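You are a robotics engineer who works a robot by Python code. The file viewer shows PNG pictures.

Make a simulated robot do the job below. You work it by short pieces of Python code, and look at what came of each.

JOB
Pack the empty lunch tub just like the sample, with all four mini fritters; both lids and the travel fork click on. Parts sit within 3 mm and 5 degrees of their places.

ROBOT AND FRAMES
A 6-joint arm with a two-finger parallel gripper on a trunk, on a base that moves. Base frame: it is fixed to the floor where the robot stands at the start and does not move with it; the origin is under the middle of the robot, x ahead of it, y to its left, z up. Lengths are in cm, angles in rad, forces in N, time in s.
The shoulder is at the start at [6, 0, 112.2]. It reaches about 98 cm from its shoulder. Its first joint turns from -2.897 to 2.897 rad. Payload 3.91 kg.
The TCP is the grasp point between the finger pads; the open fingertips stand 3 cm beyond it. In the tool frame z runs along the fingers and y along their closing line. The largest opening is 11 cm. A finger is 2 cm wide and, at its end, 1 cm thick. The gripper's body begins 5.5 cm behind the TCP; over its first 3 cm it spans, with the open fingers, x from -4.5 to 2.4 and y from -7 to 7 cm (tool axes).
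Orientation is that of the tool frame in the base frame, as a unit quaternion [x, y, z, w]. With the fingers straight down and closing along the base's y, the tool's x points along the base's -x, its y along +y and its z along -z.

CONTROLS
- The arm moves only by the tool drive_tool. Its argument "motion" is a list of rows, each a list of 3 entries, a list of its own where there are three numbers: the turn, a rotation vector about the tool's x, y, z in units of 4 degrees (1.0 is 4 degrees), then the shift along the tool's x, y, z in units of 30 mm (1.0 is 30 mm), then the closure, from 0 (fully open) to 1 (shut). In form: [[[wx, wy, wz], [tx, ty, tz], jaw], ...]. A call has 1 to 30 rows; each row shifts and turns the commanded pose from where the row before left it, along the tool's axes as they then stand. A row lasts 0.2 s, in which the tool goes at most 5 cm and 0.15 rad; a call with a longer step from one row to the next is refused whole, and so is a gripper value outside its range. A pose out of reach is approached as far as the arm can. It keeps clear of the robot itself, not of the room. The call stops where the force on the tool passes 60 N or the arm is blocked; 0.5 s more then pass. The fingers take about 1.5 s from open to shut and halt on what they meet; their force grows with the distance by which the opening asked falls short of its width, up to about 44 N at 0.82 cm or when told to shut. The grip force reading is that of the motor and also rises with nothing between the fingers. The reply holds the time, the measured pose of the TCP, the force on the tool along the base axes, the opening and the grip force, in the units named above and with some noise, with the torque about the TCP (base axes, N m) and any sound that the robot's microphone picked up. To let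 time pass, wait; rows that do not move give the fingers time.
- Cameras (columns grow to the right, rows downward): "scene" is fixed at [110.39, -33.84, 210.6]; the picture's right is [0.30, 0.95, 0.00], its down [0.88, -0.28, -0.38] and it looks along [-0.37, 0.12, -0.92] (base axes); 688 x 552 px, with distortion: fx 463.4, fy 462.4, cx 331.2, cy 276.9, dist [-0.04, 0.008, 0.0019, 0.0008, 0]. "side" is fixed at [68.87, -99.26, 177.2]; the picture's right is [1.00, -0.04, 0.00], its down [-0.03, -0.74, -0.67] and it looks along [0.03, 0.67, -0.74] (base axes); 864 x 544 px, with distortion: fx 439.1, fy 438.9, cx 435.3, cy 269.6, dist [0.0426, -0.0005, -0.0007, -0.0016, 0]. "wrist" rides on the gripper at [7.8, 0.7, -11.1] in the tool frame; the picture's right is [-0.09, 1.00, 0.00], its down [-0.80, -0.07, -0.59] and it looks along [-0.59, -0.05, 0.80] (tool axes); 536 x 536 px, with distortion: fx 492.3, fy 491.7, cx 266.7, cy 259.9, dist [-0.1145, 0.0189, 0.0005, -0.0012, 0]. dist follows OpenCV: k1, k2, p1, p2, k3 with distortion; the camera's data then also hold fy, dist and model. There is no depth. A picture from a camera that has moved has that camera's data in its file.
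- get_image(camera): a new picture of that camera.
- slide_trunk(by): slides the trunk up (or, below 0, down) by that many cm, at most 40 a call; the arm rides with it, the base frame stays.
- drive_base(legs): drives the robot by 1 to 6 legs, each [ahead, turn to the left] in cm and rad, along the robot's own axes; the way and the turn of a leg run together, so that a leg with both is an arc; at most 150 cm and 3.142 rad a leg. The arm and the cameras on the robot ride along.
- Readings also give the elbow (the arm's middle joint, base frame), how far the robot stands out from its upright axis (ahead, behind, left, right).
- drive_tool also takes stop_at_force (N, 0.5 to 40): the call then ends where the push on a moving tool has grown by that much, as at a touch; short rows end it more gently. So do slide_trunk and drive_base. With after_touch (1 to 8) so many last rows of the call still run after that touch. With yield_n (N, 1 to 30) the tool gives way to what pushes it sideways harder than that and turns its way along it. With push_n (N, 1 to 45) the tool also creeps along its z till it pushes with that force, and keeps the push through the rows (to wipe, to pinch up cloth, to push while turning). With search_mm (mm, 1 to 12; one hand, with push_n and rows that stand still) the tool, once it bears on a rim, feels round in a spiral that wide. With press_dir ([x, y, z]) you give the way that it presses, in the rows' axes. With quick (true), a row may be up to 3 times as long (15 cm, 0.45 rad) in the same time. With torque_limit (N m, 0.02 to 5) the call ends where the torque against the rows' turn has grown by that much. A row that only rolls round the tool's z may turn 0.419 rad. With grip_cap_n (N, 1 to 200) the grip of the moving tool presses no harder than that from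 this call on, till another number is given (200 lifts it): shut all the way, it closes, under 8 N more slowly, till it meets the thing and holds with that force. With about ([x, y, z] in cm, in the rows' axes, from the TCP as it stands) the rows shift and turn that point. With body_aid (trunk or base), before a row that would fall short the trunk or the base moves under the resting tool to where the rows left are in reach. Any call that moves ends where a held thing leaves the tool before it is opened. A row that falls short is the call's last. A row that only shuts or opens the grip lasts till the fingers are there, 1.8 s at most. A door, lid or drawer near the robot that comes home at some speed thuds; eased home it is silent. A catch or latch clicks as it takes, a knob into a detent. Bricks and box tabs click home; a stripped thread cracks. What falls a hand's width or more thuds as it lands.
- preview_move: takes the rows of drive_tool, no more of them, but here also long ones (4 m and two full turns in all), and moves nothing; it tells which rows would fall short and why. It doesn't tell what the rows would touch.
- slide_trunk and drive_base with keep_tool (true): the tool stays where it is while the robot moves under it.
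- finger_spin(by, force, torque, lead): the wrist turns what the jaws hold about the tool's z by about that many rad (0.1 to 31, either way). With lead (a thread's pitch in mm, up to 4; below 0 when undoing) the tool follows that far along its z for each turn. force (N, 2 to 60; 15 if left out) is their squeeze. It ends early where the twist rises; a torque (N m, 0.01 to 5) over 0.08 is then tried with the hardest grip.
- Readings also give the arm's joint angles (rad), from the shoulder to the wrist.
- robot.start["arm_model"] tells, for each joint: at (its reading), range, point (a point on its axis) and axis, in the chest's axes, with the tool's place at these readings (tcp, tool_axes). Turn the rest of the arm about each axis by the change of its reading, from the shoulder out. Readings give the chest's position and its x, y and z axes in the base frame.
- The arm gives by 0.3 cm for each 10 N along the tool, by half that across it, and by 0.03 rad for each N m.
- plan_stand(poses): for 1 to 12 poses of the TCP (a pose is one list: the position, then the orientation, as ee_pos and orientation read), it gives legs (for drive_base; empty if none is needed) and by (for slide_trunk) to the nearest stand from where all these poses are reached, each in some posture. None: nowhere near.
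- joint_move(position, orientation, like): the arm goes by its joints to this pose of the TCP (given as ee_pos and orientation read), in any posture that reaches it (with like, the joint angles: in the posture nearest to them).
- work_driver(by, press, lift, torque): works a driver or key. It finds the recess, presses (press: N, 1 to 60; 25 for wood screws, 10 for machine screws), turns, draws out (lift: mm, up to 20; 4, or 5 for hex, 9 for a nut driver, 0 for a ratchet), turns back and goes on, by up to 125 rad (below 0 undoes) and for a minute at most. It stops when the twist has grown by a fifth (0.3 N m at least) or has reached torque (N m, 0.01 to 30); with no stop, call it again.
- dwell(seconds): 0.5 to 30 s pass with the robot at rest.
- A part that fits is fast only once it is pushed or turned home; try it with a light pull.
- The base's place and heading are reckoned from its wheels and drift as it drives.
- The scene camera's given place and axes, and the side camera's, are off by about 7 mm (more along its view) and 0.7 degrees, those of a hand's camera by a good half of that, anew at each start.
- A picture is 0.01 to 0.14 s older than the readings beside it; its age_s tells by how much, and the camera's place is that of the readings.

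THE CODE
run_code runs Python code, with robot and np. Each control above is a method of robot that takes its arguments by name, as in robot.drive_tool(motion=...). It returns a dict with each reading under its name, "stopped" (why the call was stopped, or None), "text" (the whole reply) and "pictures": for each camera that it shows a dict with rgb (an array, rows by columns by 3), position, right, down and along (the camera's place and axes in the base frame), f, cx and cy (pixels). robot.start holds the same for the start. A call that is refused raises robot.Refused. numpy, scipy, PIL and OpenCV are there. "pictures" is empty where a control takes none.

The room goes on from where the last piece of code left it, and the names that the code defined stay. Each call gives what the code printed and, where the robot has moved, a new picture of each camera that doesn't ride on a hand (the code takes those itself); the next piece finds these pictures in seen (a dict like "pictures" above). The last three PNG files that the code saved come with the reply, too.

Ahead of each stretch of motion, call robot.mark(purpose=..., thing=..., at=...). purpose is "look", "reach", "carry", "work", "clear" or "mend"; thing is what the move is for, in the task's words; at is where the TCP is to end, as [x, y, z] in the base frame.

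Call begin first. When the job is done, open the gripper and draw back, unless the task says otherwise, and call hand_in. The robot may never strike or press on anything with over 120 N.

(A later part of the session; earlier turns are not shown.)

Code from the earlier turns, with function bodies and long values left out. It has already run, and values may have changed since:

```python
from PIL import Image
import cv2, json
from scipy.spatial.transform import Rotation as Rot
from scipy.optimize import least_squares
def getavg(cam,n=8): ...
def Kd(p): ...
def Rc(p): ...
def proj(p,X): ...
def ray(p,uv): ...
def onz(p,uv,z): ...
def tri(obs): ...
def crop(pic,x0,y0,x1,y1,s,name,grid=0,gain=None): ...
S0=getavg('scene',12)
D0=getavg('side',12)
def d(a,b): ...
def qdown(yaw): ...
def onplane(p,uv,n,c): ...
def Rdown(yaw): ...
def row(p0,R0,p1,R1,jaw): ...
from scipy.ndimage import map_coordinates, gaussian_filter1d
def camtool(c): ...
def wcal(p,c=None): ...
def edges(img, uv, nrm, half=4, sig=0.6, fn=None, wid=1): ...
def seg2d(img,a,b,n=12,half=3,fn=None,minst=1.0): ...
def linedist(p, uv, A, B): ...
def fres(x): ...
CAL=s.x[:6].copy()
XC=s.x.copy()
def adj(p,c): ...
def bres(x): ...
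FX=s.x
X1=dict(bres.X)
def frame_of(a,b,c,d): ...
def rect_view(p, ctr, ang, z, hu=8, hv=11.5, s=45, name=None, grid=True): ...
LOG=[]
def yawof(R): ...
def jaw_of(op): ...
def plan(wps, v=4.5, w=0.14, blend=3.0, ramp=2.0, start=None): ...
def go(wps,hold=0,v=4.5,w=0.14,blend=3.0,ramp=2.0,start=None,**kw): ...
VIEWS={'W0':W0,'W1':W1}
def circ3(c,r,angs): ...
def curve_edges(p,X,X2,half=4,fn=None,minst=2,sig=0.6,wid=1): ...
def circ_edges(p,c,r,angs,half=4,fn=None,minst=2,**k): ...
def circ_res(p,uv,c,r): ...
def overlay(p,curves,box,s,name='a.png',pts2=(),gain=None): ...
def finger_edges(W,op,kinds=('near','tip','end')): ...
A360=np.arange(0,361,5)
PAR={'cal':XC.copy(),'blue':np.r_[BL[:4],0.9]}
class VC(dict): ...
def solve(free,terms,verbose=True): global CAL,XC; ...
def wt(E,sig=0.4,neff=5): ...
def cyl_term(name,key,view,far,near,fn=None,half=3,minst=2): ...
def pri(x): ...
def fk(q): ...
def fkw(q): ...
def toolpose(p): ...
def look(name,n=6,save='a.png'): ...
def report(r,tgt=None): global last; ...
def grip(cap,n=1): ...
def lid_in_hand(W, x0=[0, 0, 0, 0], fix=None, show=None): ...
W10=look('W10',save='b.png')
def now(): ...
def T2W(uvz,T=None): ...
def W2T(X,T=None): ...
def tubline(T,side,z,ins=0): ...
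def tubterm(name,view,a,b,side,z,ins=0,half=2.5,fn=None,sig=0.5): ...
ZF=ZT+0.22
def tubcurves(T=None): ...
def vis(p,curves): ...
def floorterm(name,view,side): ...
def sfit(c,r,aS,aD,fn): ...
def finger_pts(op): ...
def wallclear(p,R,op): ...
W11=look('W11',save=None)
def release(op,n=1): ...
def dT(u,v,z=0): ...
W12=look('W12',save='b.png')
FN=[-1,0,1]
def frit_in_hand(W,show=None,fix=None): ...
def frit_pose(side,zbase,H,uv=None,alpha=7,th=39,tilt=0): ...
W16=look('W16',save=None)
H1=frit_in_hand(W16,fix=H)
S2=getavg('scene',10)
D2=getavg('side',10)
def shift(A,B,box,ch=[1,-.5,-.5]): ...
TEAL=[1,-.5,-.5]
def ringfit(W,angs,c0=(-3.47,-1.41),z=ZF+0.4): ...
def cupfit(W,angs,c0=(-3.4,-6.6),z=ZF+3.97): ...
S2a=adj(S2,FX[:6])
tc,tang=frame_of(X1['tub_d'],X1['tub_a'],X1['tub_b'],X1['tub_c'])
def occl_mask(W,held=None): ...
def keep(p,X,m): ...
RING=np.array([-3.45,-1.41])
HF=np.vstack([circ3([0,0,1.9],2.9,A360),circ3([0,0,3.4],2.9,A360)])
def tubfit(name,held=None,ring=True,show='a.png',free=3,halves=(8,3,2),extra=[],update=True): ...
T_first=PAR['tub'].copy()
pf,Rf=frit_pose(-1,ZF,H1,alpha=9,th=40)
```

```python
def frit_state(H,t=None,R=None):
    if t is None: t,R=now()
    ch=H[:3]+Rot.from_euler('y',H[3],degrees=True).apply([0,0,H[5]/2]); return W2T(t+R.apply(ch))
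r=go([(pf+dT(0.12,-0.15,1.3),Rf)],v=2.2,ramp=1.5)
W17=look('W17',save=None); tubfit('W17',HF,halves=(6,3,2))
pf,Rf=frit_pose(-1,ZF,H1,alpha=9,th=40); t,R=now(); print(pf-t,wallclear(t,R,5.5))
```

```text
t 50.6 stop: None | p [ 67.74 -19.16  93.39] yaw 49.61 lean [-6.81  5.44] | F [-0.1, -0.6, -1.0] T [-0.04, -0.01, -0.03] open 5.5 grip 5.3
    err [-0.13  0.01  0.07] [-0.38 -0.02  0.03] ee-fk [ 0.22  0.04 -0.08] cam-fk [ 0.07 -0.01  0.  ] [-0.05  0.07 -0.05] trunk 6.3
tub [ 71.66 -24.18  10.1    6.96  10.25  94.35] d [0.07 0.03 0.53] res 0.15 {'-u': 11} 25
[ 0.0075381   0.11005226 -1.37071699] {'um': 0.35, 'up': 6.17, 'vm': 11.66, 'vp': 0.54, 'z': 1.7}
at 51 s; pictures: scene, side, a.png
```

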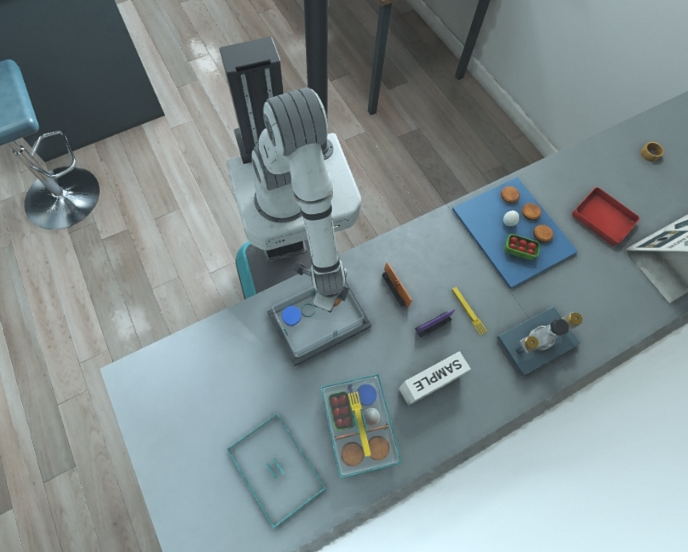

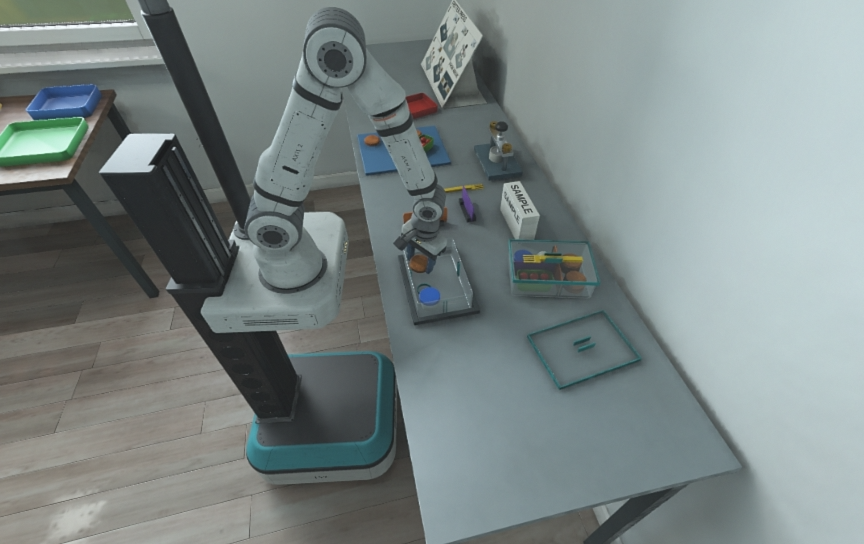

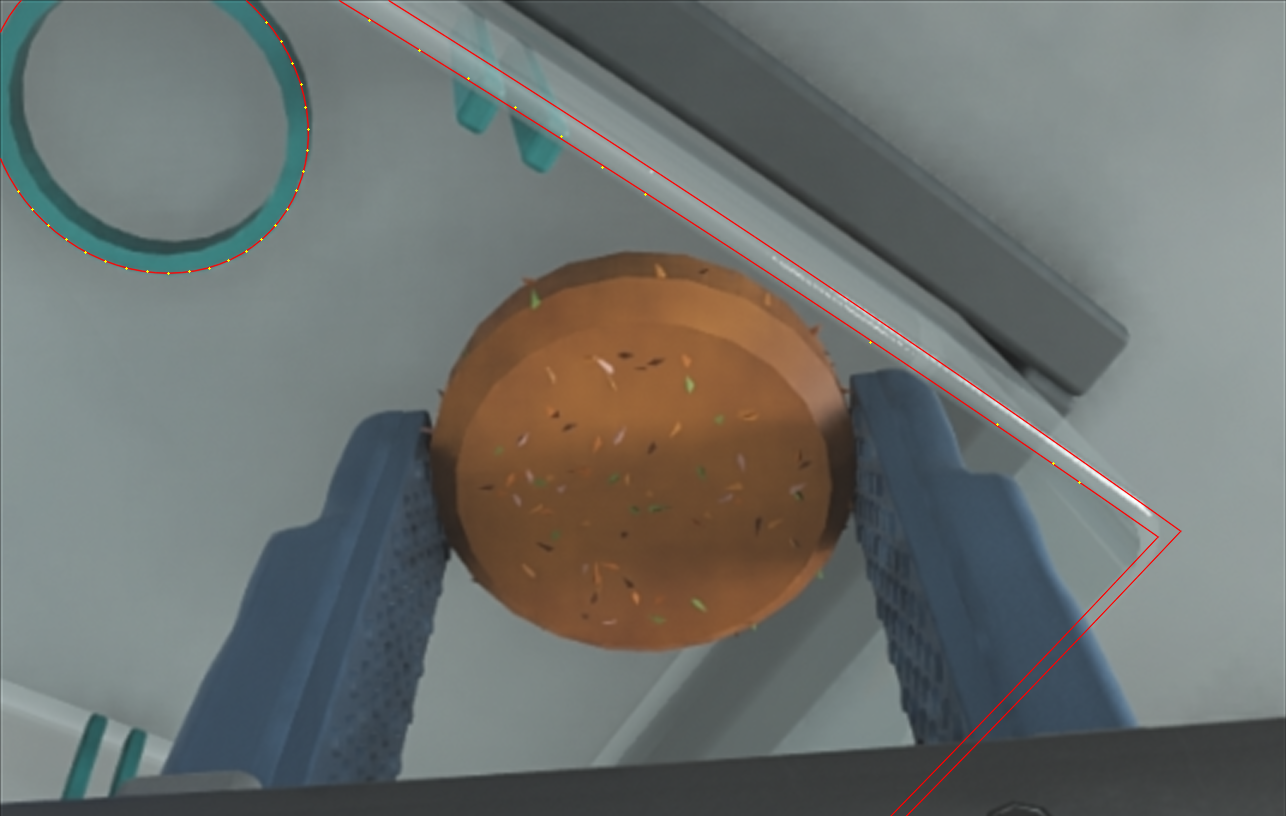

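```python
t,R=now()
r=go([(pf+[0,0,-0.08],None)],v=0.35,ramp=0.5,stop_at_force=2.5)
t,R=now(); print(frit_state(H1),wallclear(t,R,5.9))
robot.mark(purpose='clear',thing='first mini fritter',at=list(map(float,t+[0,0,9])))
r=release(5.9)
W18=look('W18',save=None); tubfit('W18',HF,halves=(6,3,2),extra=[circ3([-3.3,6.2,ZF+1.25],2.8,A360),circ3([-3.3,6.2,ZF+.38],2.8,A360)])
def fritfit(name,c0,zb,held=None,fn=FN,halves=(8,4,3)):
    W=VIEWS[name]; p=wcal(W); m=occl_mask(W,held); c=np.array(c0,float)
    for h in halves:
        Ct=T2W([*c,zb+1.25]);Cb=T2W([*c,zb+.38]); d=Ct-p['position']; a0=np.degrees(np.arctan2(d[1],d[0]))
        af=a0+np.arange(-90,91,5.);an=a0+180+np.arange(-55,56,5.)
        af=af[keep(p,circ3(Ct,2.8,af),m)];an=an[keep(p,circ3(Cb,2.8,an),m)]
        Ef=circ_edges(p,Ct,2.8,af,h,fn=fn,minst=1) if len(af) else [];En=circ_edges(p,Cb,2.8,an,h,fn=fn,minst=1) if len(an) else []
        s=least_squares(lambda c:np.r_[circ_res(p,Ef,T2W([*c,zb+1.25]),2.8) if len(Ef) else [],circ_res(p,En,T2W([*c,zb+.38]),2.8) if len(En) else []],c,loss='soft_l1'); c=s.x
    print('fritter at',c.round(2),'res',round(np.std(s.fun),2),round(np.mean(s.fun),2),len(Ef),len(En)); return c
F1=fritfit('W18',[-3.3,6.2],ZF)
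```

```text
t 52.4 stop: stopped in row 5: the force on the tool changed by as much as was asked; the commanded pose now lies on the row's line, as far along as the tool got | p [ 67.89 -19.02  92.06] yaw 49.53 lean [-7.13  5.56] | F [0.0, -0.4, 0.2] T [-0.01, -0.01, 0.05] open 5.49 grip 5.9
    err [0.14 0.03 0.12] [ 0.12  0.34 -0.08] ee-fk [ 0.04 -0.03 -0.07] cam-fk [ 0.04 -0.03  0.07] [-0.06  0.11  0.07] trunk 6.3
   >> stopped in row 5: the force on the tool changed by as much as was asked; the commanded pose now lies on the row's line, as far along as the tool got
[-3.0711215   6.0747601  89.35859799] {'um': 0.39, 'up': 5.74, 'vm': 11.46, 'vp': 0.28, 'z': 0.32}
t 53.0 stop: None | p [ 67.89 -19.02  92.06] yaw 49.53 lean [-7.13  5.56] | F [-0.4, -0.3, 0.5] T [0.04, 0.03, -0.06] open 5.88 grip 0.1
     ee-fk [ 0.05 -0.02 -0.09] cam-fk [ 0.05 -0.02  0.05] [-0.07  0.12  0.07] trunk 6.3
   >> mean force: [0.12, -0.05, -0.12]
tub [ 71.7  -24.1   11.11   6.96  10.25  94.35] d [0.04 0.09 1.01] res 0.28 {'-u': 14} 22
fritter at [-2.99  6.08] res 0.45 0.22 29 22
at 53 s; pictures: scene, side, a.png
```

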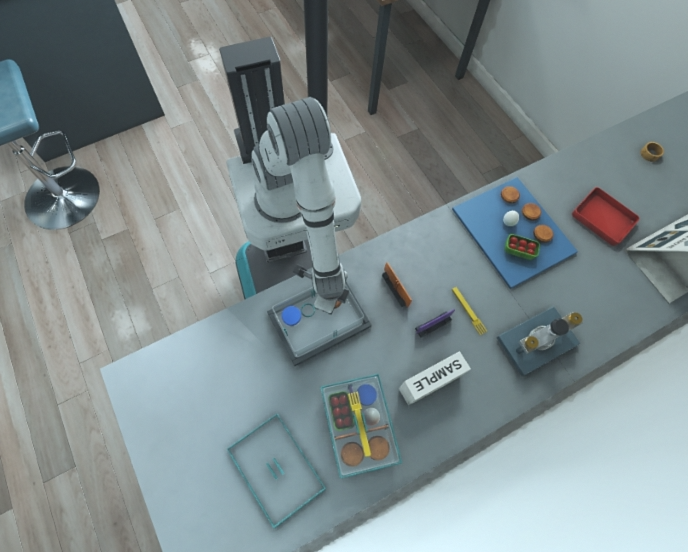

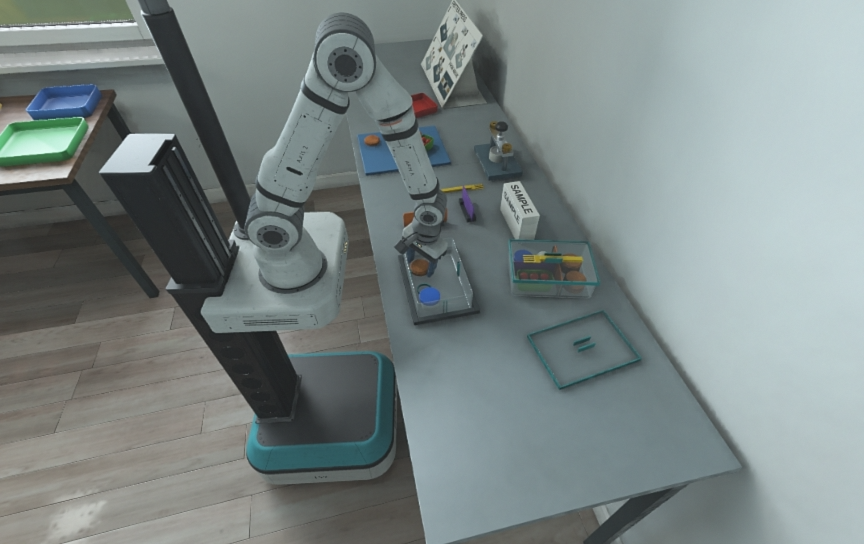

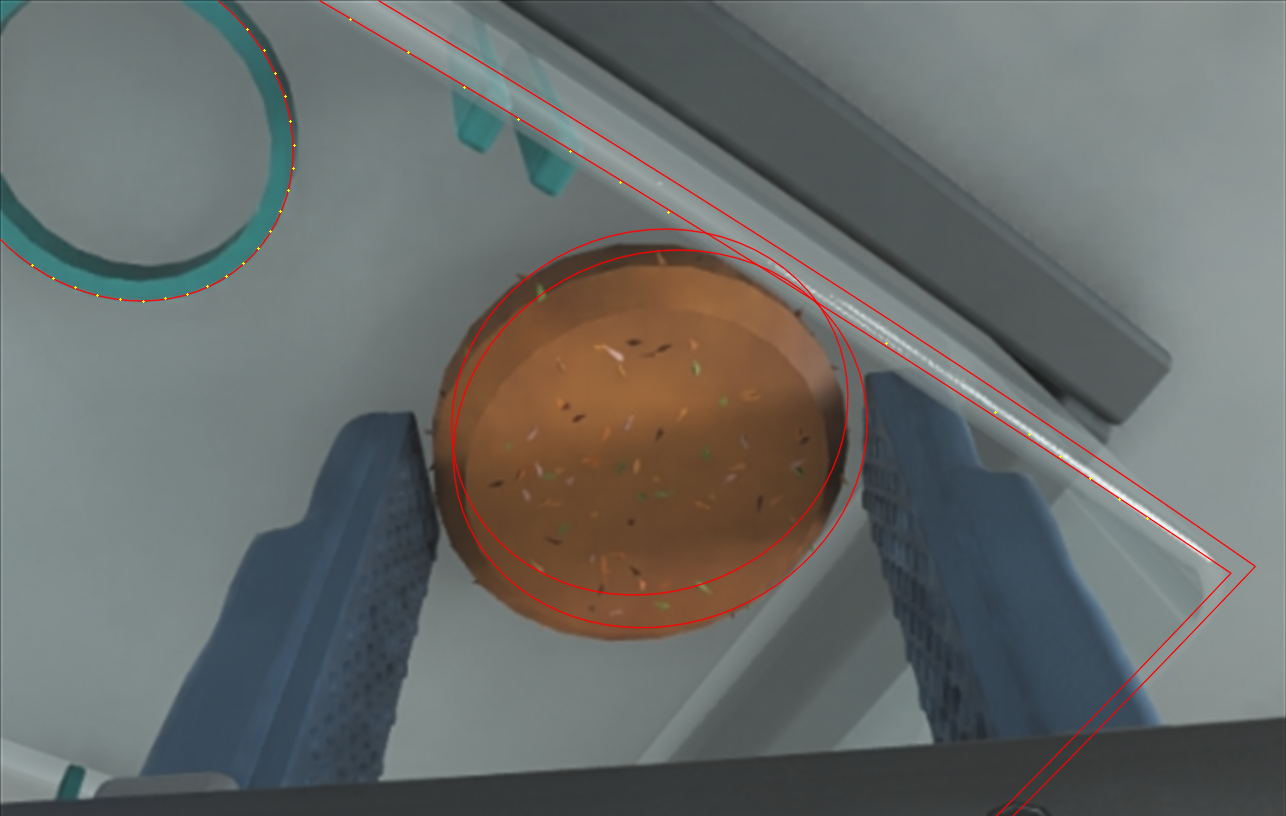

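```python
PAR['tub']=W16['tub'].copy()
Image.fromarray(np.hstack([crop(W16,60,185,120,270,9,None,5),crop(W17,180,0,245,85,9,None,5)])).save('a.png')
Image.fromarray(np.hstack([crop(W18,180,5,250,90,9,None,5),crop(W17,15,260,75,345,9,None,5)])).save('b.png')
Image.fromarray(np.hstack([crop(W11,240,250,295,325,10,None,5),crop(W10,486,45,536,120,10,None,5)])).save('c.png')
```

```text
at 53 s; pictures: a.png, b.png, c.png
```

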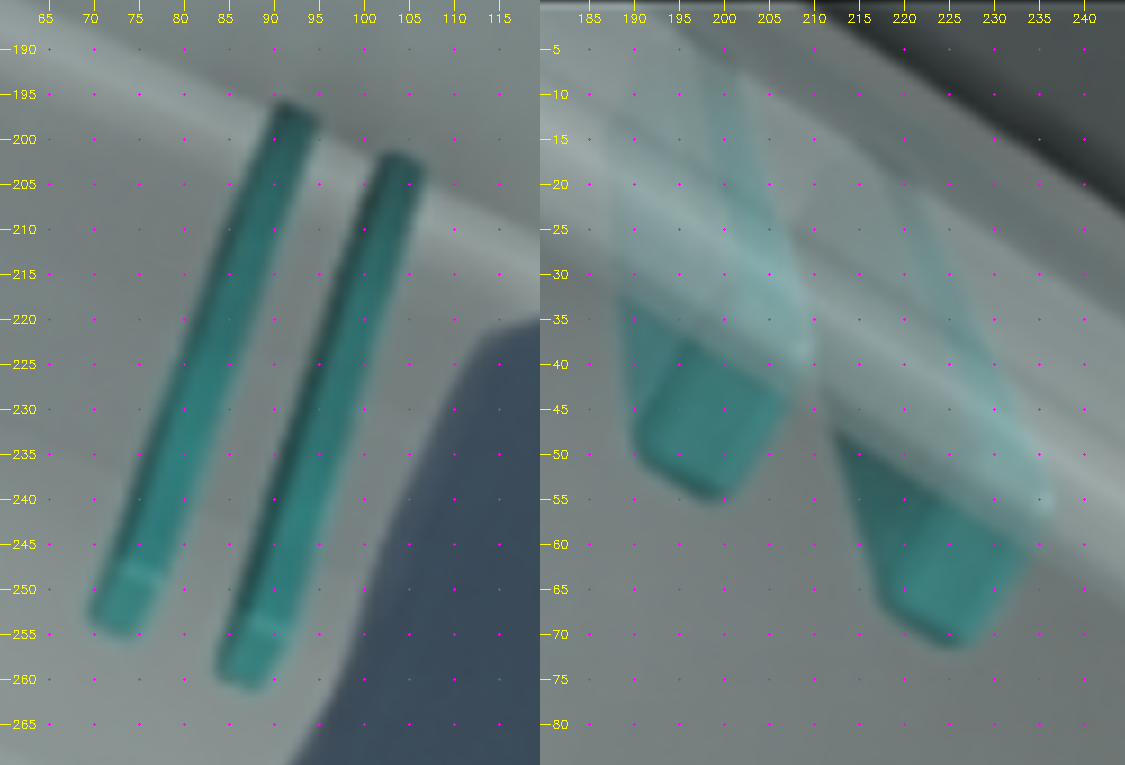

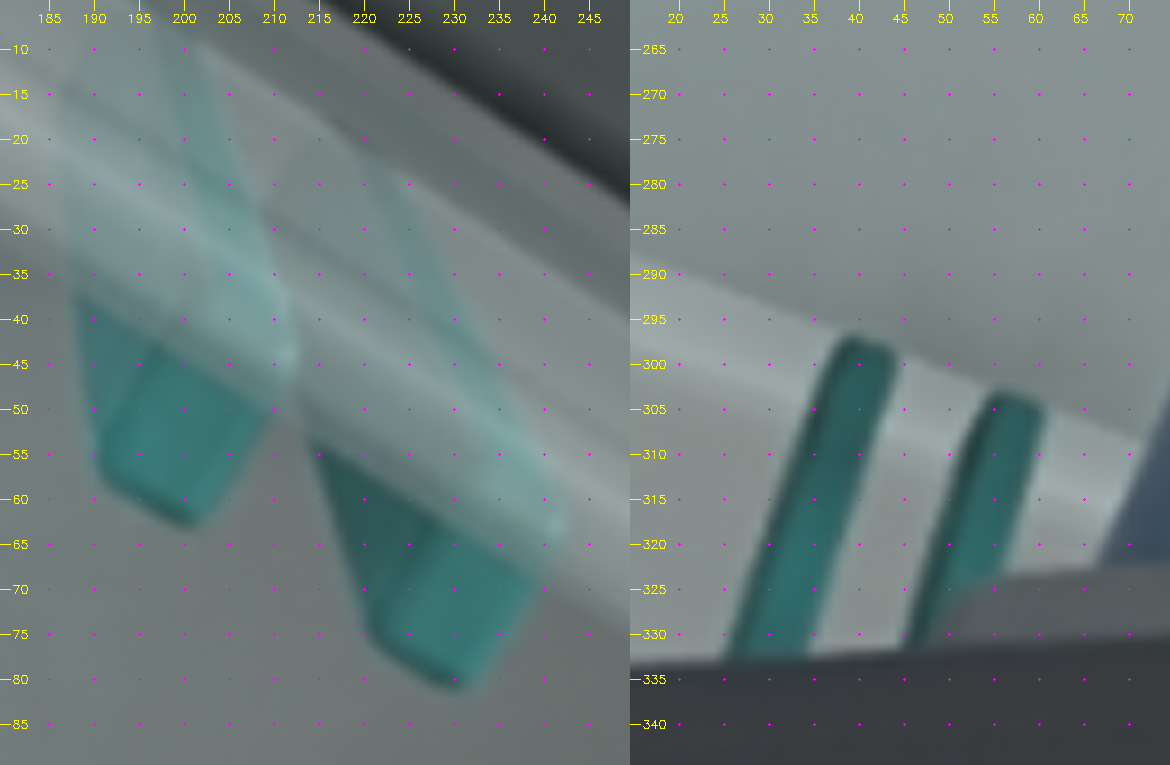

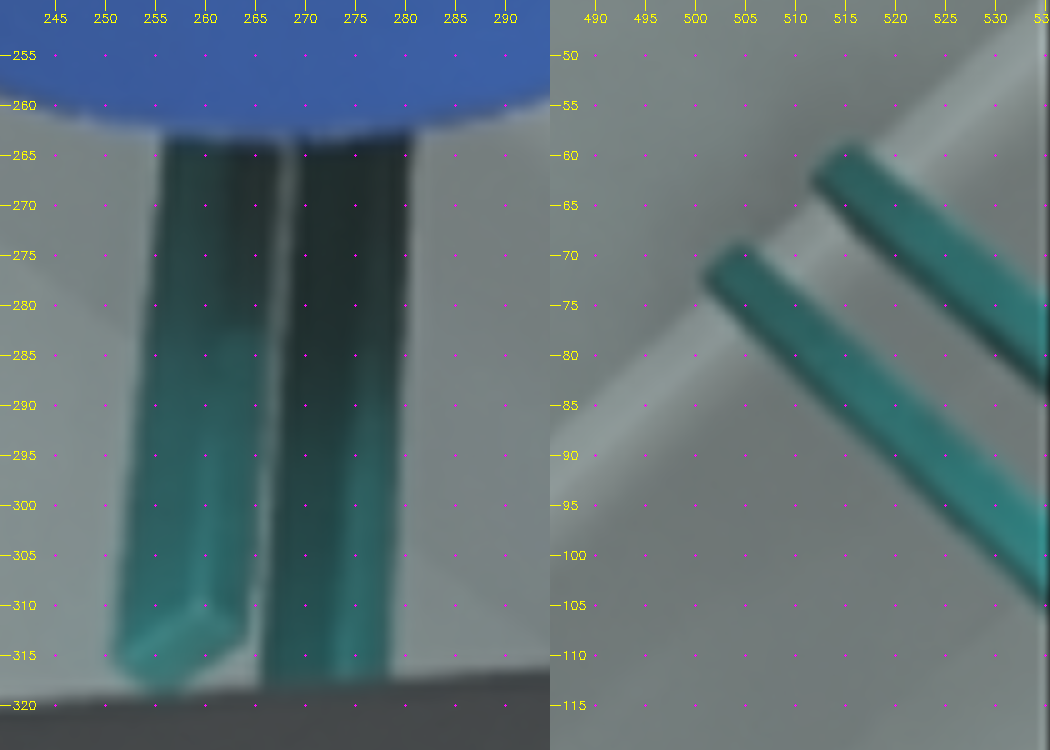

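```python
LM={'W16':[('far',-1,'bf',(93,196.6)),('far',1,'bf',(105,202.2)),('far',-1,'tf',(75.5,248)),('far',1,'tf',(89.3,253.8)),('far',-1,'tb',(71.8,255)),('far',1,'tb',(86,260.8))],
'W17':[('far',-1,'bf',(41.7,297.5)),('far',1,'bf',(58.3,303.7)),('near',-1,'tf',(194.5,53.8)),('near',1,'tf',(221.5,70))],
'W18':[('near',-1,'tf',(195.5,61.3)),('near',1,'tf',(225.5,79)),('far',-1,'bf',(32,320))],
'W10':[('far',-1,'bf',(502.5,68.9)),('far',1,'bf',(513.3,58.8))],
'W9':[('end',-1,'tf',(262.8,70.8)),('end',1,'tf',(274.5,80)),('end',-1,'tb',(256.3,78.5)),('end',1,'tb',(268.2,87.6)),('end',-1,'bf',(263.7,41.2)),('end',1,'bf',(273.5,49.3))],
'W11':[('end',-1,'tf',(262,311.5)),('end',-1,'tb',(253,317.7))]}
HC=np.vstack([circ3([0,0,2.1],2.7,A360),circ3([0.3,0,6.2],2.4,A360)])
T2=PAR['tub'].copy(); PAR['tub']=T_first.copy()
for k in('W9','W10','W11'): tubfit(k,HC,show=None,halves=(4,2.5,2),update=False)
PAR['tub']=T2
W18['Es']={('-u',0.2):seg2d(W18['rgb'],(145,12),(295,103),12,4,fn=None,minst=.5)}
def ribpt(G,wall,s_,kind):
    a,b,zr,th,vs,hp,dep,zrib=G[:8]; z=G[12] if kind[0]=='b' else zrib; d=th+(dep if kind[1]=='f' else 0)
    return {'far':[a-d,vs+s_*hp,z],'near':[-a+d,vs+s_*hp,z],'end':[s_*hp,-b+d,z]}[wall]
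G0=np.array([6.96,10.25,94.35,0.2,1.85,0.35,0.45,92.9,-3.45,-1.41,ZF+.4,1.975,ZF])
vs_=['W9','W10','W11','W16','W17','W18']; grp=[0,0,0,1,1,1]
def gres(x,detail=False):
    G=x[:13]; TP=x[13:19].reshape(2,3); dv=x[19:19+5*len(vs_)].reshape(-1,5); cal=x[-8:]; R=[np.concatenate(fres(cal))*0.6,pri(cal),[(G[12]-ZF)/0.04,(G[3]-.2)/.05]]; D={}
    for i,k in enumerate(vs_):
        W=VIEWS[k]; p=wcal(W,cal[:6]); p['position']=p['position']+[0,0,dv[i,3]]; T=np.r_[TP[grp[i]]+dv[i,:3],G[:3]]; n0=len(R)
        R.append(dv[i]/[.08,.08,.12,.06,1])
        for (s_,ins),E in W['Es'].items(): R.append(linedist(p,E,*tubline(T,s_,'rim',G[3] if ins else 0))*wt(E,0.7,3))
        if len(W['Er']): R.append(circ_res(p,W['Er'],T2W(G[8:11],T),G[11])*wt(W['Er'],0.5,4))
        for wall,s_,kind,uv in LM[k]: R.append((proj(p,T2W(ribpt(G,wall,s_,kind),T))[0]-uv)/0.7)
        D[k]=(T[:3].round(2),round(dv[i,3],2),round(float(np.sqrt(np.mean(np.concatenate(R[n0:])**2))),2))
    return D if detail else np.concatenate(R)
s=least_squares(gres,np.r_[G0,T_first[:3],T2[:3],np.zeros(5*len(vs_)),XC],loss='soft_l1',x_scale='jac')
sd=np.sqrt(np.diag(np.linalg.pinv(s.jac.T@s.jac)))
print(s.x[:13].round(3),'\n',sd[:13].round(3),'\n',s.x[13:19].round(2),'\n',s.x[-8:].round(4),XC.round(4)); GD=gres(s.x,True); print(GD); GX=s.x.copy()
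```

```text
tub [ 71.83 -24.09  10.01   6.96  10.25  94.35] d [ 0.03  0.   -0.18] res 0.04 {'+u': 18, '-v': 15} 0
tub [ 71.79 -24.1   10.19   6.96  10.25  94.35] d [-0.01  0.    0.  ] res 0.23 {'+u': 11, '-u': 11, '-v': 9} 15
tub [ 71.82 -24.1    9.94   6.96  10.25  94.35] d [ 0.03 -0.   -0.25] res 0.16 {'-u': 11} 31
[ 7.035 10.343 94.197  0.294  1.817  0.349  0.513 93.084 -3.488 -1.414 88.64   1.959 88.16 ] 
 [0.043 0.049 0.071 0.046 0.025 0.006 0.014 0.052 0.041 0.022 0.14  0.017 0.041] 
 [ 71.81 -24.07  10.11  71.67 -24.16   9.97] 
 [-0.0272  0.1996  0.0138  0.0015  0.0019 -0.0035  0.9653  0.0201] [-0.0433  0.1799 -0.0074  0.0031  0.0009 -0.0035  0.9656  0.0275]
{'W9': (array([ 71.81, -24.04,  10.1 ]), np.float64(0.0), 0.23), 'W10': (array([ 71.79, -24.08,  10.14]), np.float64(-0.0), 0.22), 'W11': (array([ 71.82, -24.08,  10.08]), np.float64(-0.02), 0.24), 'W16': (array([ 71.61, -24.18,   9.93]), np.float64(0.04), 0.25), 'W17': (array([ 71.66, -24.17,  10.03]), np.float64(-0.01), 0.37), 'W18': (array([ 71.73, -24.14,   9.95]), np.float64(-0.04), 0.57)}
at 53 s; pictures: none, as the robot has not moved
```

```python
G=GX[:13].copy(); XC=GX[-8:].copy(); CAL=XC[:6]; PAR['cal']=XC; TH=G[3]; RING=G[8:10].copy(); ZRING=G[10]; RRING=G[11]
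def wallclear(p,R,op):
    T=PAR['tub']; Q=W2T(np.array(p)+R.apply(finger_pts(op))); Q=Q[Q[:,2]<T[5]+0.25]; a,b=T[3]-TH,T[4]-TH
    if len(Q)==0: return None
    return dict(um=round(float((Q[:,0]+a).min()),2),up=round(float((a-Q[:,0]).min()),2),vm=round(float((Q[:,1]+b).min()),2),vp=round(float((b-Q[:,1]).min()),2),z=round(float(Q[:,2].min()-ZF),2))
def ribbox(wall,s_):
    a,b,zr,th,vs,hp,dep,zrib=G[:8]; out=[]
    for z in(ZF,zrib):
        for d in(th,th+dep):
            for w in(hp-.125,hp+.125): out.append({'far':[a-d,vs+s_*w,z],'near':[-a+d,vs+s_*w,z],'end':[s_*w,-b+d,z]}[wall])
    return np.array(out)
def ribcurves():
    out=[]
    for wall in('far','near','end'):
        for s_ in(-1,1):
            B=ribbox(wall,s_); out+=[B[[4,5,7,6,4]],B[[6,2,3,7]]]
    return out
def tubfit(name,held=None,ring=True,show='a.png',halves=(6,3,2),extra=[],update=True,sa=0.1,skip=(),lm=()):
    W=VIEWS[name]; p=wcal(W); m=occl_mask(W,held); T=PAR['tub'].copy(); T0=T.copy(); gl=cv2.dilate((W['rgb'].min(2)>np.median(W['rgb'][:300])+45).astype(np.uint8),np.ones((7,7),np.uint8))
    for h in halves:
        Es={}
        for s_,sg in(('+u',1),('-u',-1),('+v',-1),('-v',1)):
            if s_ in skip: continue
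            for ins,fn in((0,[-.33]*3),(TH,[.33]*3)):
                A,B=tubline(T,s_,'rim',ins); X=A+np.linspace(.07,.93,50)[:,None]*(B-A); X=X[keep(p,X,m|gl if ins else m)]
                out=np.cross(sg*(B-A),[0,0,1]); far=((A-p['position'])@out)>0
                if len(X)>1 and far==(ins==0):
                    E=curve_edges(p,X,X+sg*(B-A)*.002,h,fn=fn,minst=0.8,wid=2)
                    if len(E)>1: Es[(s_,ins)]=E
        Er=[]
        if ring:
            c=T2W([*RING,ZRING],T); d=c-p['position']; an=np.degrees(np.arctan2(d[1],d[0]))+np.arange(-112,113,8.); an=an[keep(p,circ3(c,RRING,an),m)]
            if len(an)>5: Er=circ_edges(p,c,RRING,an,h,fn=TEAL,minst=2)
        def f(x):
            TT_=np.r_[x,T[3:]]
            return np.concatenate([linedist(p,E,*tubline(TT_,k[0],'rim',k[1])) for k,E in Es.items()]+[circ_res(p,Er,T2W([*RING,ZRING],TT_),RRING) if len(Er) else [],(x[:2]-T0[:2])/.5]+[[(x[2]-T0[2])/sa/6]]*100+[proj(p,T2W(ribpt(G,*l[:3]),TT_))[0]-l[3] for l in lm]*5)
        s=least_squares(f,T[:3],loss='soft_l1',f_scale=0.7); T[:3]=s.x
    print('tub',T[:3].round(2),'d',(T-T0)[:3].round(2),{k[0]:(len(E),round(float(np.median(linedist(p,E,*tubline(T,k[0],'rim',k[1])))),1)) for k,E in Es.items()},len(Er))
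    if update: PAR['tub']=T
    W['tub']=T; W['Es']=Es; W['Er']=Er
    if show:
        cv=[A+np.linspace(0,1,40)[:,None]*(B-A) for A,B in [tubline(T,s_,'rim',i) for s_ in('+u','-u','+v','-v') for i in(0,TH)]]+[circ3(T2W([*RING,ZRING],T),RRING,A360)]
        overlay(p,vis(p,cv+[T2W(e,T) for e in list(extra)+ribcurves()]),(0,0,536,340),2.4,show,list(Es.values())+[Er])
    return T
PAR['tub']=np.r_[GD['W16'][0],G[:3]]
p=wcal(W16); print('cup edge',W2T(onz(p,[(0,28.5),(20,21),(43,1)],ZF+3.95)).round(2))
PAR['tub']=np.r_[GD['W18'][0],G[:3]]
F1=fritfit('W18',[-3.2,6.1],ZF)
t,R=now(); print(wallclear(t,R,5.88))
Tk=PAR['tub'].copy(); tubfit('W12',HC,sa=0.3); print('cup',cupfit(W12,np.arange(-100,50,5))); print(wallclear(*W12['pose'],5.56)); PAR['tub']=Tk
```

```text
cup edge [[-1.16 -4.77 92.1 ]
 [-1.79 -4.21 92.1 ]
 [-2.89 -3.72 92.1 ]]
fritter at [-3.14  6.06] res 0.42 0.08 29 22
{'um': 0.28, 'up': 5.79, 'vm': 11.41, 'vp': 0.33, 'z': 0.32}
tub [ 71.76 -24.3    9.88] d [ 0.03 -0.16 -0.07] {'-u': (12, -0.4)} 28
cup (array([-3.16, -6.42]), np.float64(0.19), 30)
{'um': 0.15, 'up': 6.38, 'vm': 0.21, 'vp': 12.22, 'z': 3.08}
at 53 s; pictures: a.png
```

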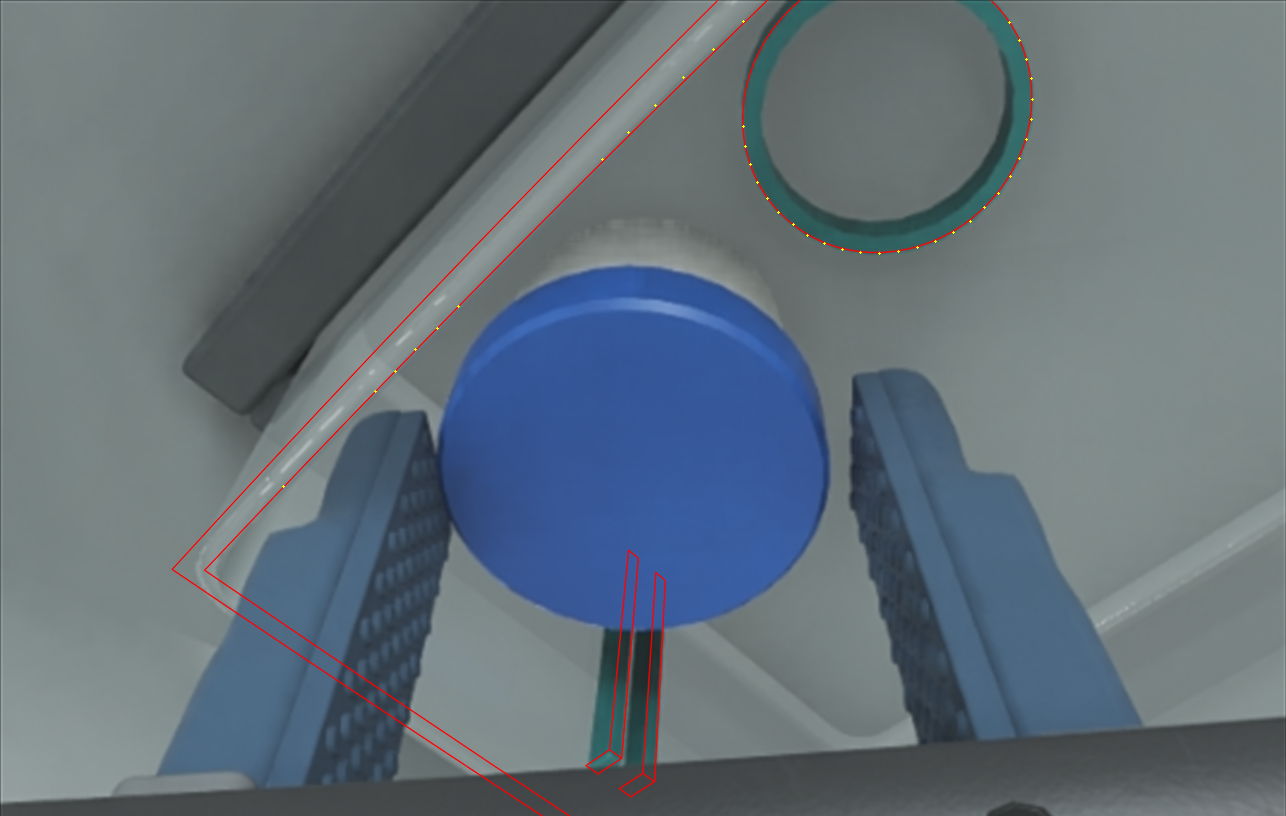

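```python
t,R=now()
robot.mark(purpose='work',thing='first mini fritter',at=list(map(float,t+dT(-0.13,0.15))))
r=go([(t+dT(-0.14,0.15),None,5.52)],ramp=0,hold=1)
W19=look('W19',save=None); tubfit('W19',HF,show=None); F1=fritfit('W19',F1,ZF)
CUPT=np.array([-3.48,-6.62]); cnow=np.array([-3.16,-6.38]); pd=(CUPT-cnow)/np.linalg.norm(CUPT-cnow); print(pd)
psi=PAR['tub'][2]+np.degrees(np.arctan2(-pd[1],-pd[0])); Rp=Rdown(psi)*Rot.from_euler('y',13,degrees=True); print(psi,Rp.apply([0,0,1]))
def push_tcp(uv,z): return T2W([uv[0],uv[1],z])-Rp.apply([1,0,3])
pre=cnow-pd*(2.22+0.7)
t,R=now()
robot.mark(purpose='mend',thing='sauce cup with its lid',at=list(map(float,push_tcp(CUPT-pd*2.22,ZF+0.9))))
r=go([(t+dT(0.3,-0.35,2.6),None,5.52),(push_tcp(pre+[0,2.5],ZF+2.8),Rp,0.15),(push_tcp(pre,ZF+0.95),Rp,0.15)],v=2,blend=1.2,ramp=1)
W20=look('W20',save=None); tubfit('W20',None,extra=[circ3([*CUPT,ZF+3.97],2.57,A360)])
```

```text
t 53.7 stop: None | p [ 67.67 -18.94  92.03] yaw 49.47 lean [-7.26  5.55] | F [0.4, -0.1, -0.2] T [0.0, -0.02, -0.02] open 5.46 grip 8.9
    err [-0.06 -0.04 -0.03] [-0.02  0.13 -0.06] ee-fk [ 0.13 -0.09  0.07] cam-fk [-0.02 -0.04 -0.05] [0.07 0.04 0.07] trunk 6.3
tub [ 71.65 -24.17   9.97] d [-0.08 -0.03  0.02] {'-u': (11, -0.2)} 14
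fritter at [-3.3   6.23] res 0.4 0.0 25 22
[-0.8 -0.6]
46.84041606923699 [-0.15387388 -0.16409084 -0.97437006]
t 55.9 stop: None | p [ 72.78 -27.66  92.07] yaw 46.82 lean [-8.32 -9.06] | F [0.6, 0.3, 5.0] T [0.04, 0.02, 0.01] open 5.48 grip 6.8
    err [0.01 0.01 0.27] [ 0.36 -0.51  0.01] ee-fk [ 0.16 -0.03 -0.12] cam-fk [0.02 0.1  0.01] [0.01 0.08 0.1 ] trunk 6.3
tub [ 71.64 -24.17   9.95] d [-0.02 -0.   -0.02] {'-u': (2, 1.0), '-v': (11, 0.4)} 16
at 56 s; pictures: scene, side, a.png
```

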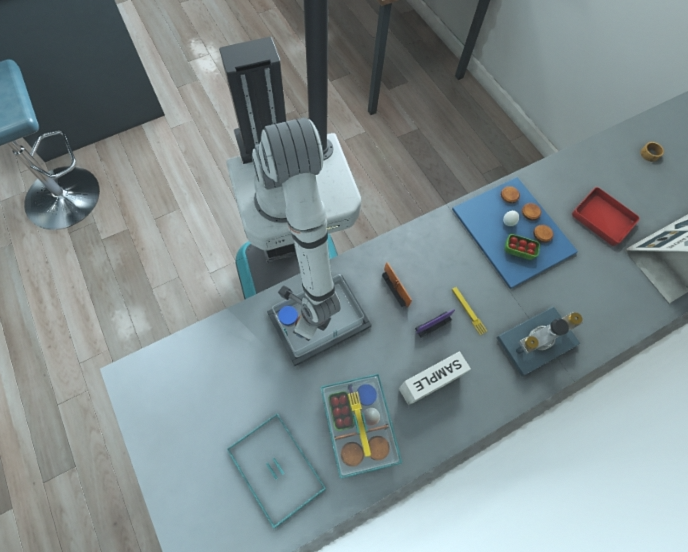

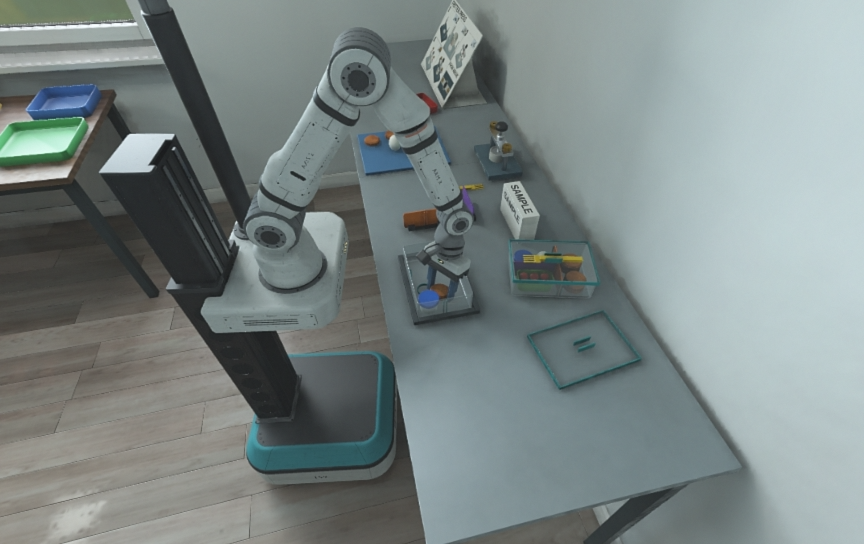

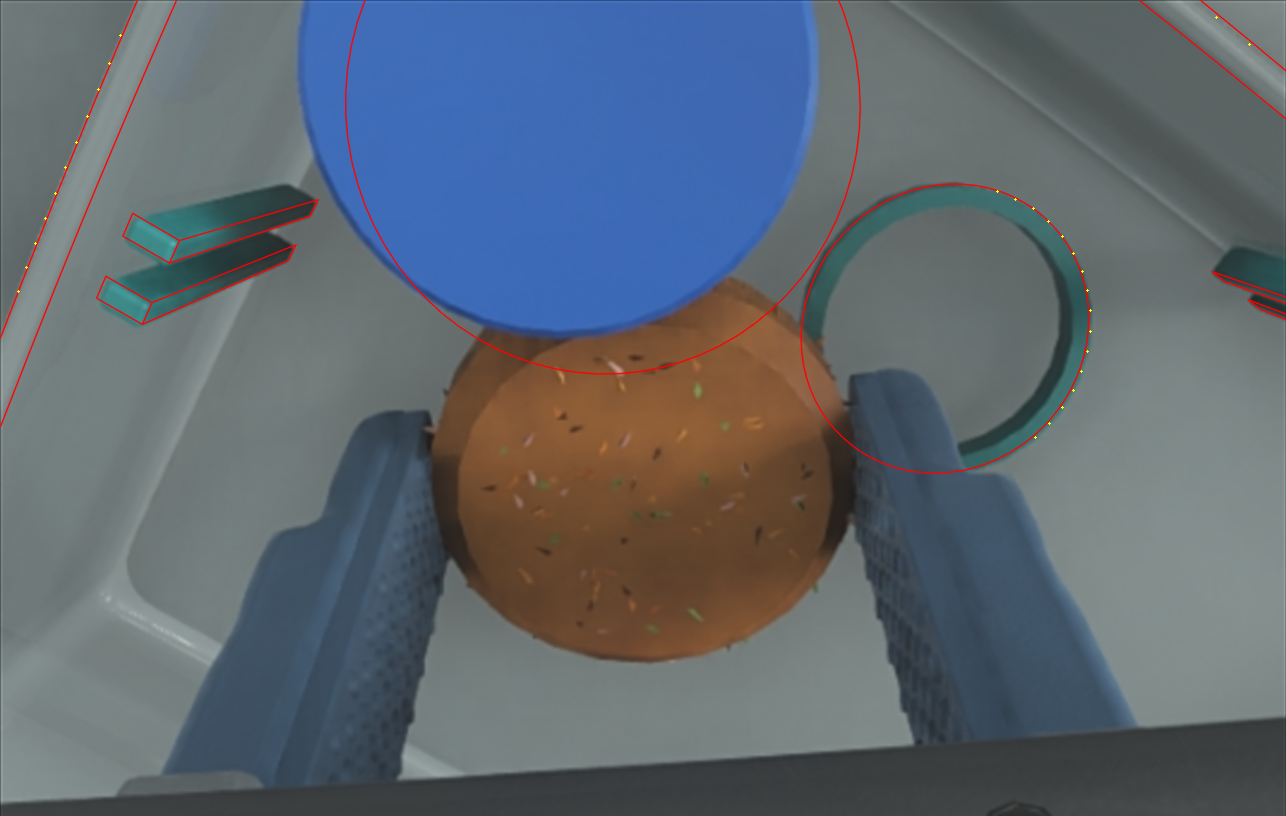

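```python
C20=cupfit(W20,np.arange(-45,140,5),c0=(-3.5,-7.15)); print('cup',C20)
robot.mark(purpose='mend',thing='first mini fritter',at=list(map(float,pf)))
t,R=now()
pf,Rf=frit_pose(-1,ZF,H1,alpha=9,th=40)
r=go([(t+dT(0.7,0.9,0.8),None),(t+dT(0.3,3.5,2.4),None),(pf+dT(0.3,-0.4,1.8),Rf)],v=1.8,blend=1.2,ramp=1.5,hold=1)
W21=look('W21',save=None); tubfit('W21',HF); H2=frit_in_hand(W21,'b.png',fix=H1)
```

```text
cup (array([-3.57, -7.19]), np.float64(0.21), 37)
t 58.1 stop: None | p [ 68.11 -19.33  93.62] yaw 50.06 lean [-6.96  5.55] | F [-0.3, -0.1, -0.2] T [-0.01, 0.03, -0.03] open 5.45 grip 7.1
    err [ 0.01  0.04 -0.2 ] [-0.21  0.08  0.11] ee-fk [ 0.15 -0.04  0.02] cam-fk [-0.02  0.05  0.01] [-0.11  0.09  0.  ] trunk 6.3
tub [ 71.68 -24.13   9.97] d [0.04 0.04 0.02] {'-u': (24, -0.1)} 25
in hand [-0.12 -0.03  2.28 -2.45  2.8   0.88] 0.42 33 31
at 58 s; pictures: scene, side, a.png, b.png
```

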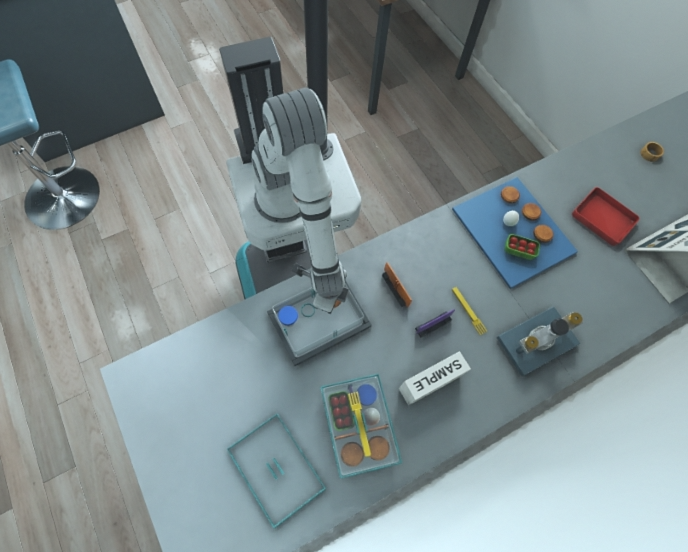

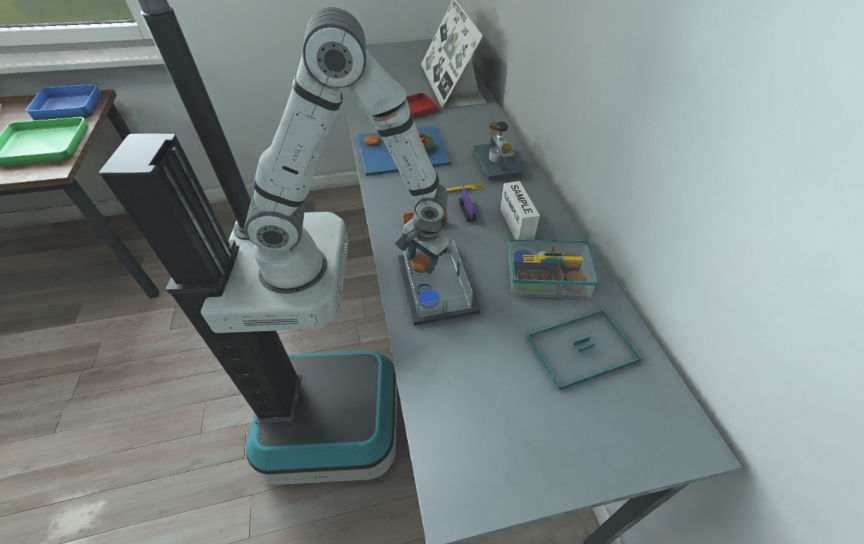

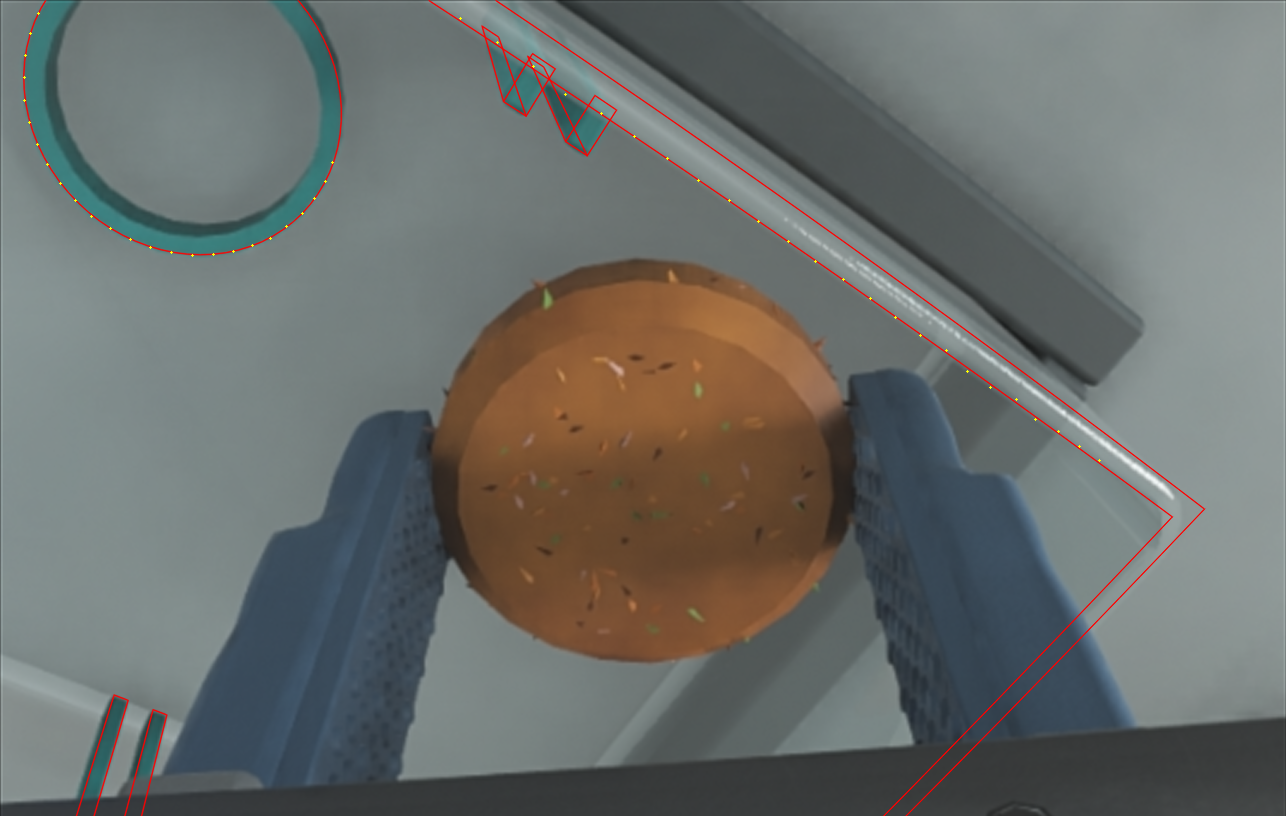

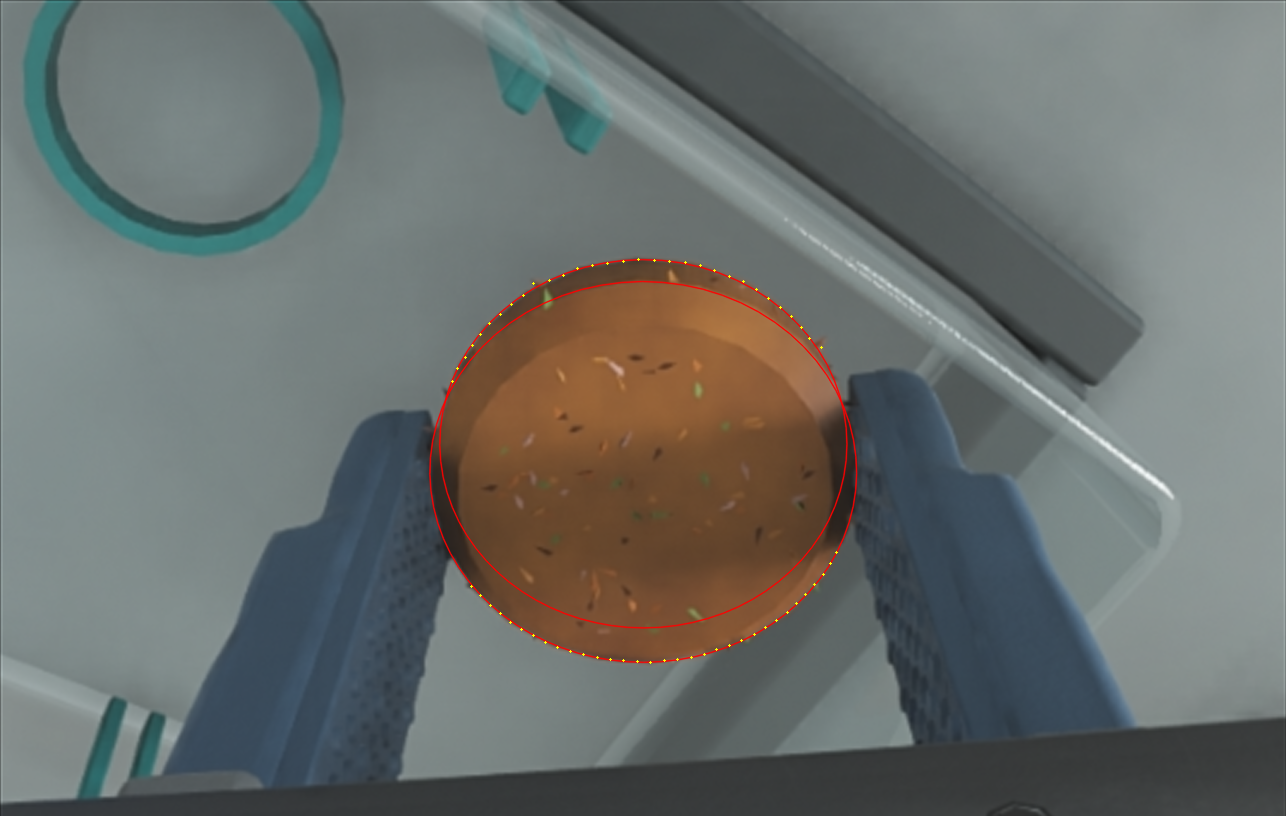

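```python
def frit_pose(side,zbase,H,uv=None,alpha=10,th=39,tilt=0,flip=False):
    a=PAR['tub'][2]; psi=a-side*th
    R=(Rdown(psi+180)*Rot.from_euler('x',alpha,degrees=True) if flip else Rdown(psi)*Rot.from_euler('x',-alpha,degrees=True))*Rot.from_euler('y',-tilt,degrees=True)
    uv=np.array([side*3.28,6.2]) if uv is None else np.array(uv); al=np.radians(alpha)
    c=uv-0.04*np.array([side*np.sin(np.radians(th)),np.cos(np.radians(th))])
    ctr=T2W([c[0],c[1],zbase+0.82*np.cos(al)+2.4*np.sin(al)])
    ch=H[:3]+Rot.from_euler('y',H[3],degrees=True).apply([0,0,H[5]/2])
    return ctr-R.apply(ch),R
for th in(37,38,39,40):
    pf,Rf=frit_pose(-1,ZF,H2,th=th); print(th,wallclear(pf,Rf,5.88))
pf,Rf=frit_pose(-1,ZF,H2,th=38)
r=go([(pf+dT(0.05,-0.06,0.6),Rf),(pf+[-0.05,0,0.02],Rf)],v=0.4,ramp=0.5,blend=0,stop_at_force=2.5)
t,R=now(); print(frit_state(H2),wallclear(t,R,5.88))
r=release(5.9)
W22=look('W22',save=None); tubfit('W22',HF,extra=[circ3([-3.28,6.2,ZF+1.25],2.8,A360),circ3([-3.28,6.2,ZF+.38],2.8,A360)])
F1=fritfit('W22',[-3.28,6.2],ZF)
```

```text
37 {'um': 0.2, 'up': 6.12, 'vm': 11.3, 'vp': 0.2, 'z': 0.27}
38 {'um': 0.15, 'up': 6.05, 'vm': 11.34, 'vp': 0.23, 'z': 0.27}
39 {'um': 0.11, 'up': 5.99, 'vm': 11.38, 'vp': 0.27, 'z': 0.27}
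40 {'um': 0.07, 'up': 5.93, 'vm': 11.42, 'vp': 0.3, 'z': 0.27}
t 59.5 stop: None | p [ 67.55 -19.04  92.06] yaw 47.97 lean [-7.49  6.63] | F [-1.1, -0.2, 0.2] T [-0.01, -0.03, 0.01] open 5.45 grip 6.7
    err [-0.04 -0.02 -0.02] [-0.03  0.1  -0.  ] ee-fk [ 0.22 -0.05 -0.02] cam-fk [0.14 0.04 0.12] [0.03 0.06 0.01] trunk 6.3
[-3.35285276  6.1608674  89.36989592] {'um': 0.06, 'up': 6.14, 'vm': 11.33, 'vp': 0.24, 'z': 0.27}
t 60.0 stop: None | p [ 67.55 -19.04  92.06] yaw 47.92 lean [-7.49  6.63] | F [0.7, -1.3, 0.1] T [0.01, -0.02, 0.02] open 5.84 grip 0.1
     ee-fk [ 0.21 -0.04 -0.04] cam-fk [0.13 0.05 0.1 ] [0.01 0.03 0.08] trunk 6.3
   >> mean force: [0.01, -0.43, -0.33]
tub [ 71.66 -24.12   9.99] d [-0.02  0.01  0.02] {'-u': (10, -0.3)} 14
fritter at [-3.38  6.27] res 0.42 0.04 28 22
at 60 s; pictures: scene, side, a.png
```

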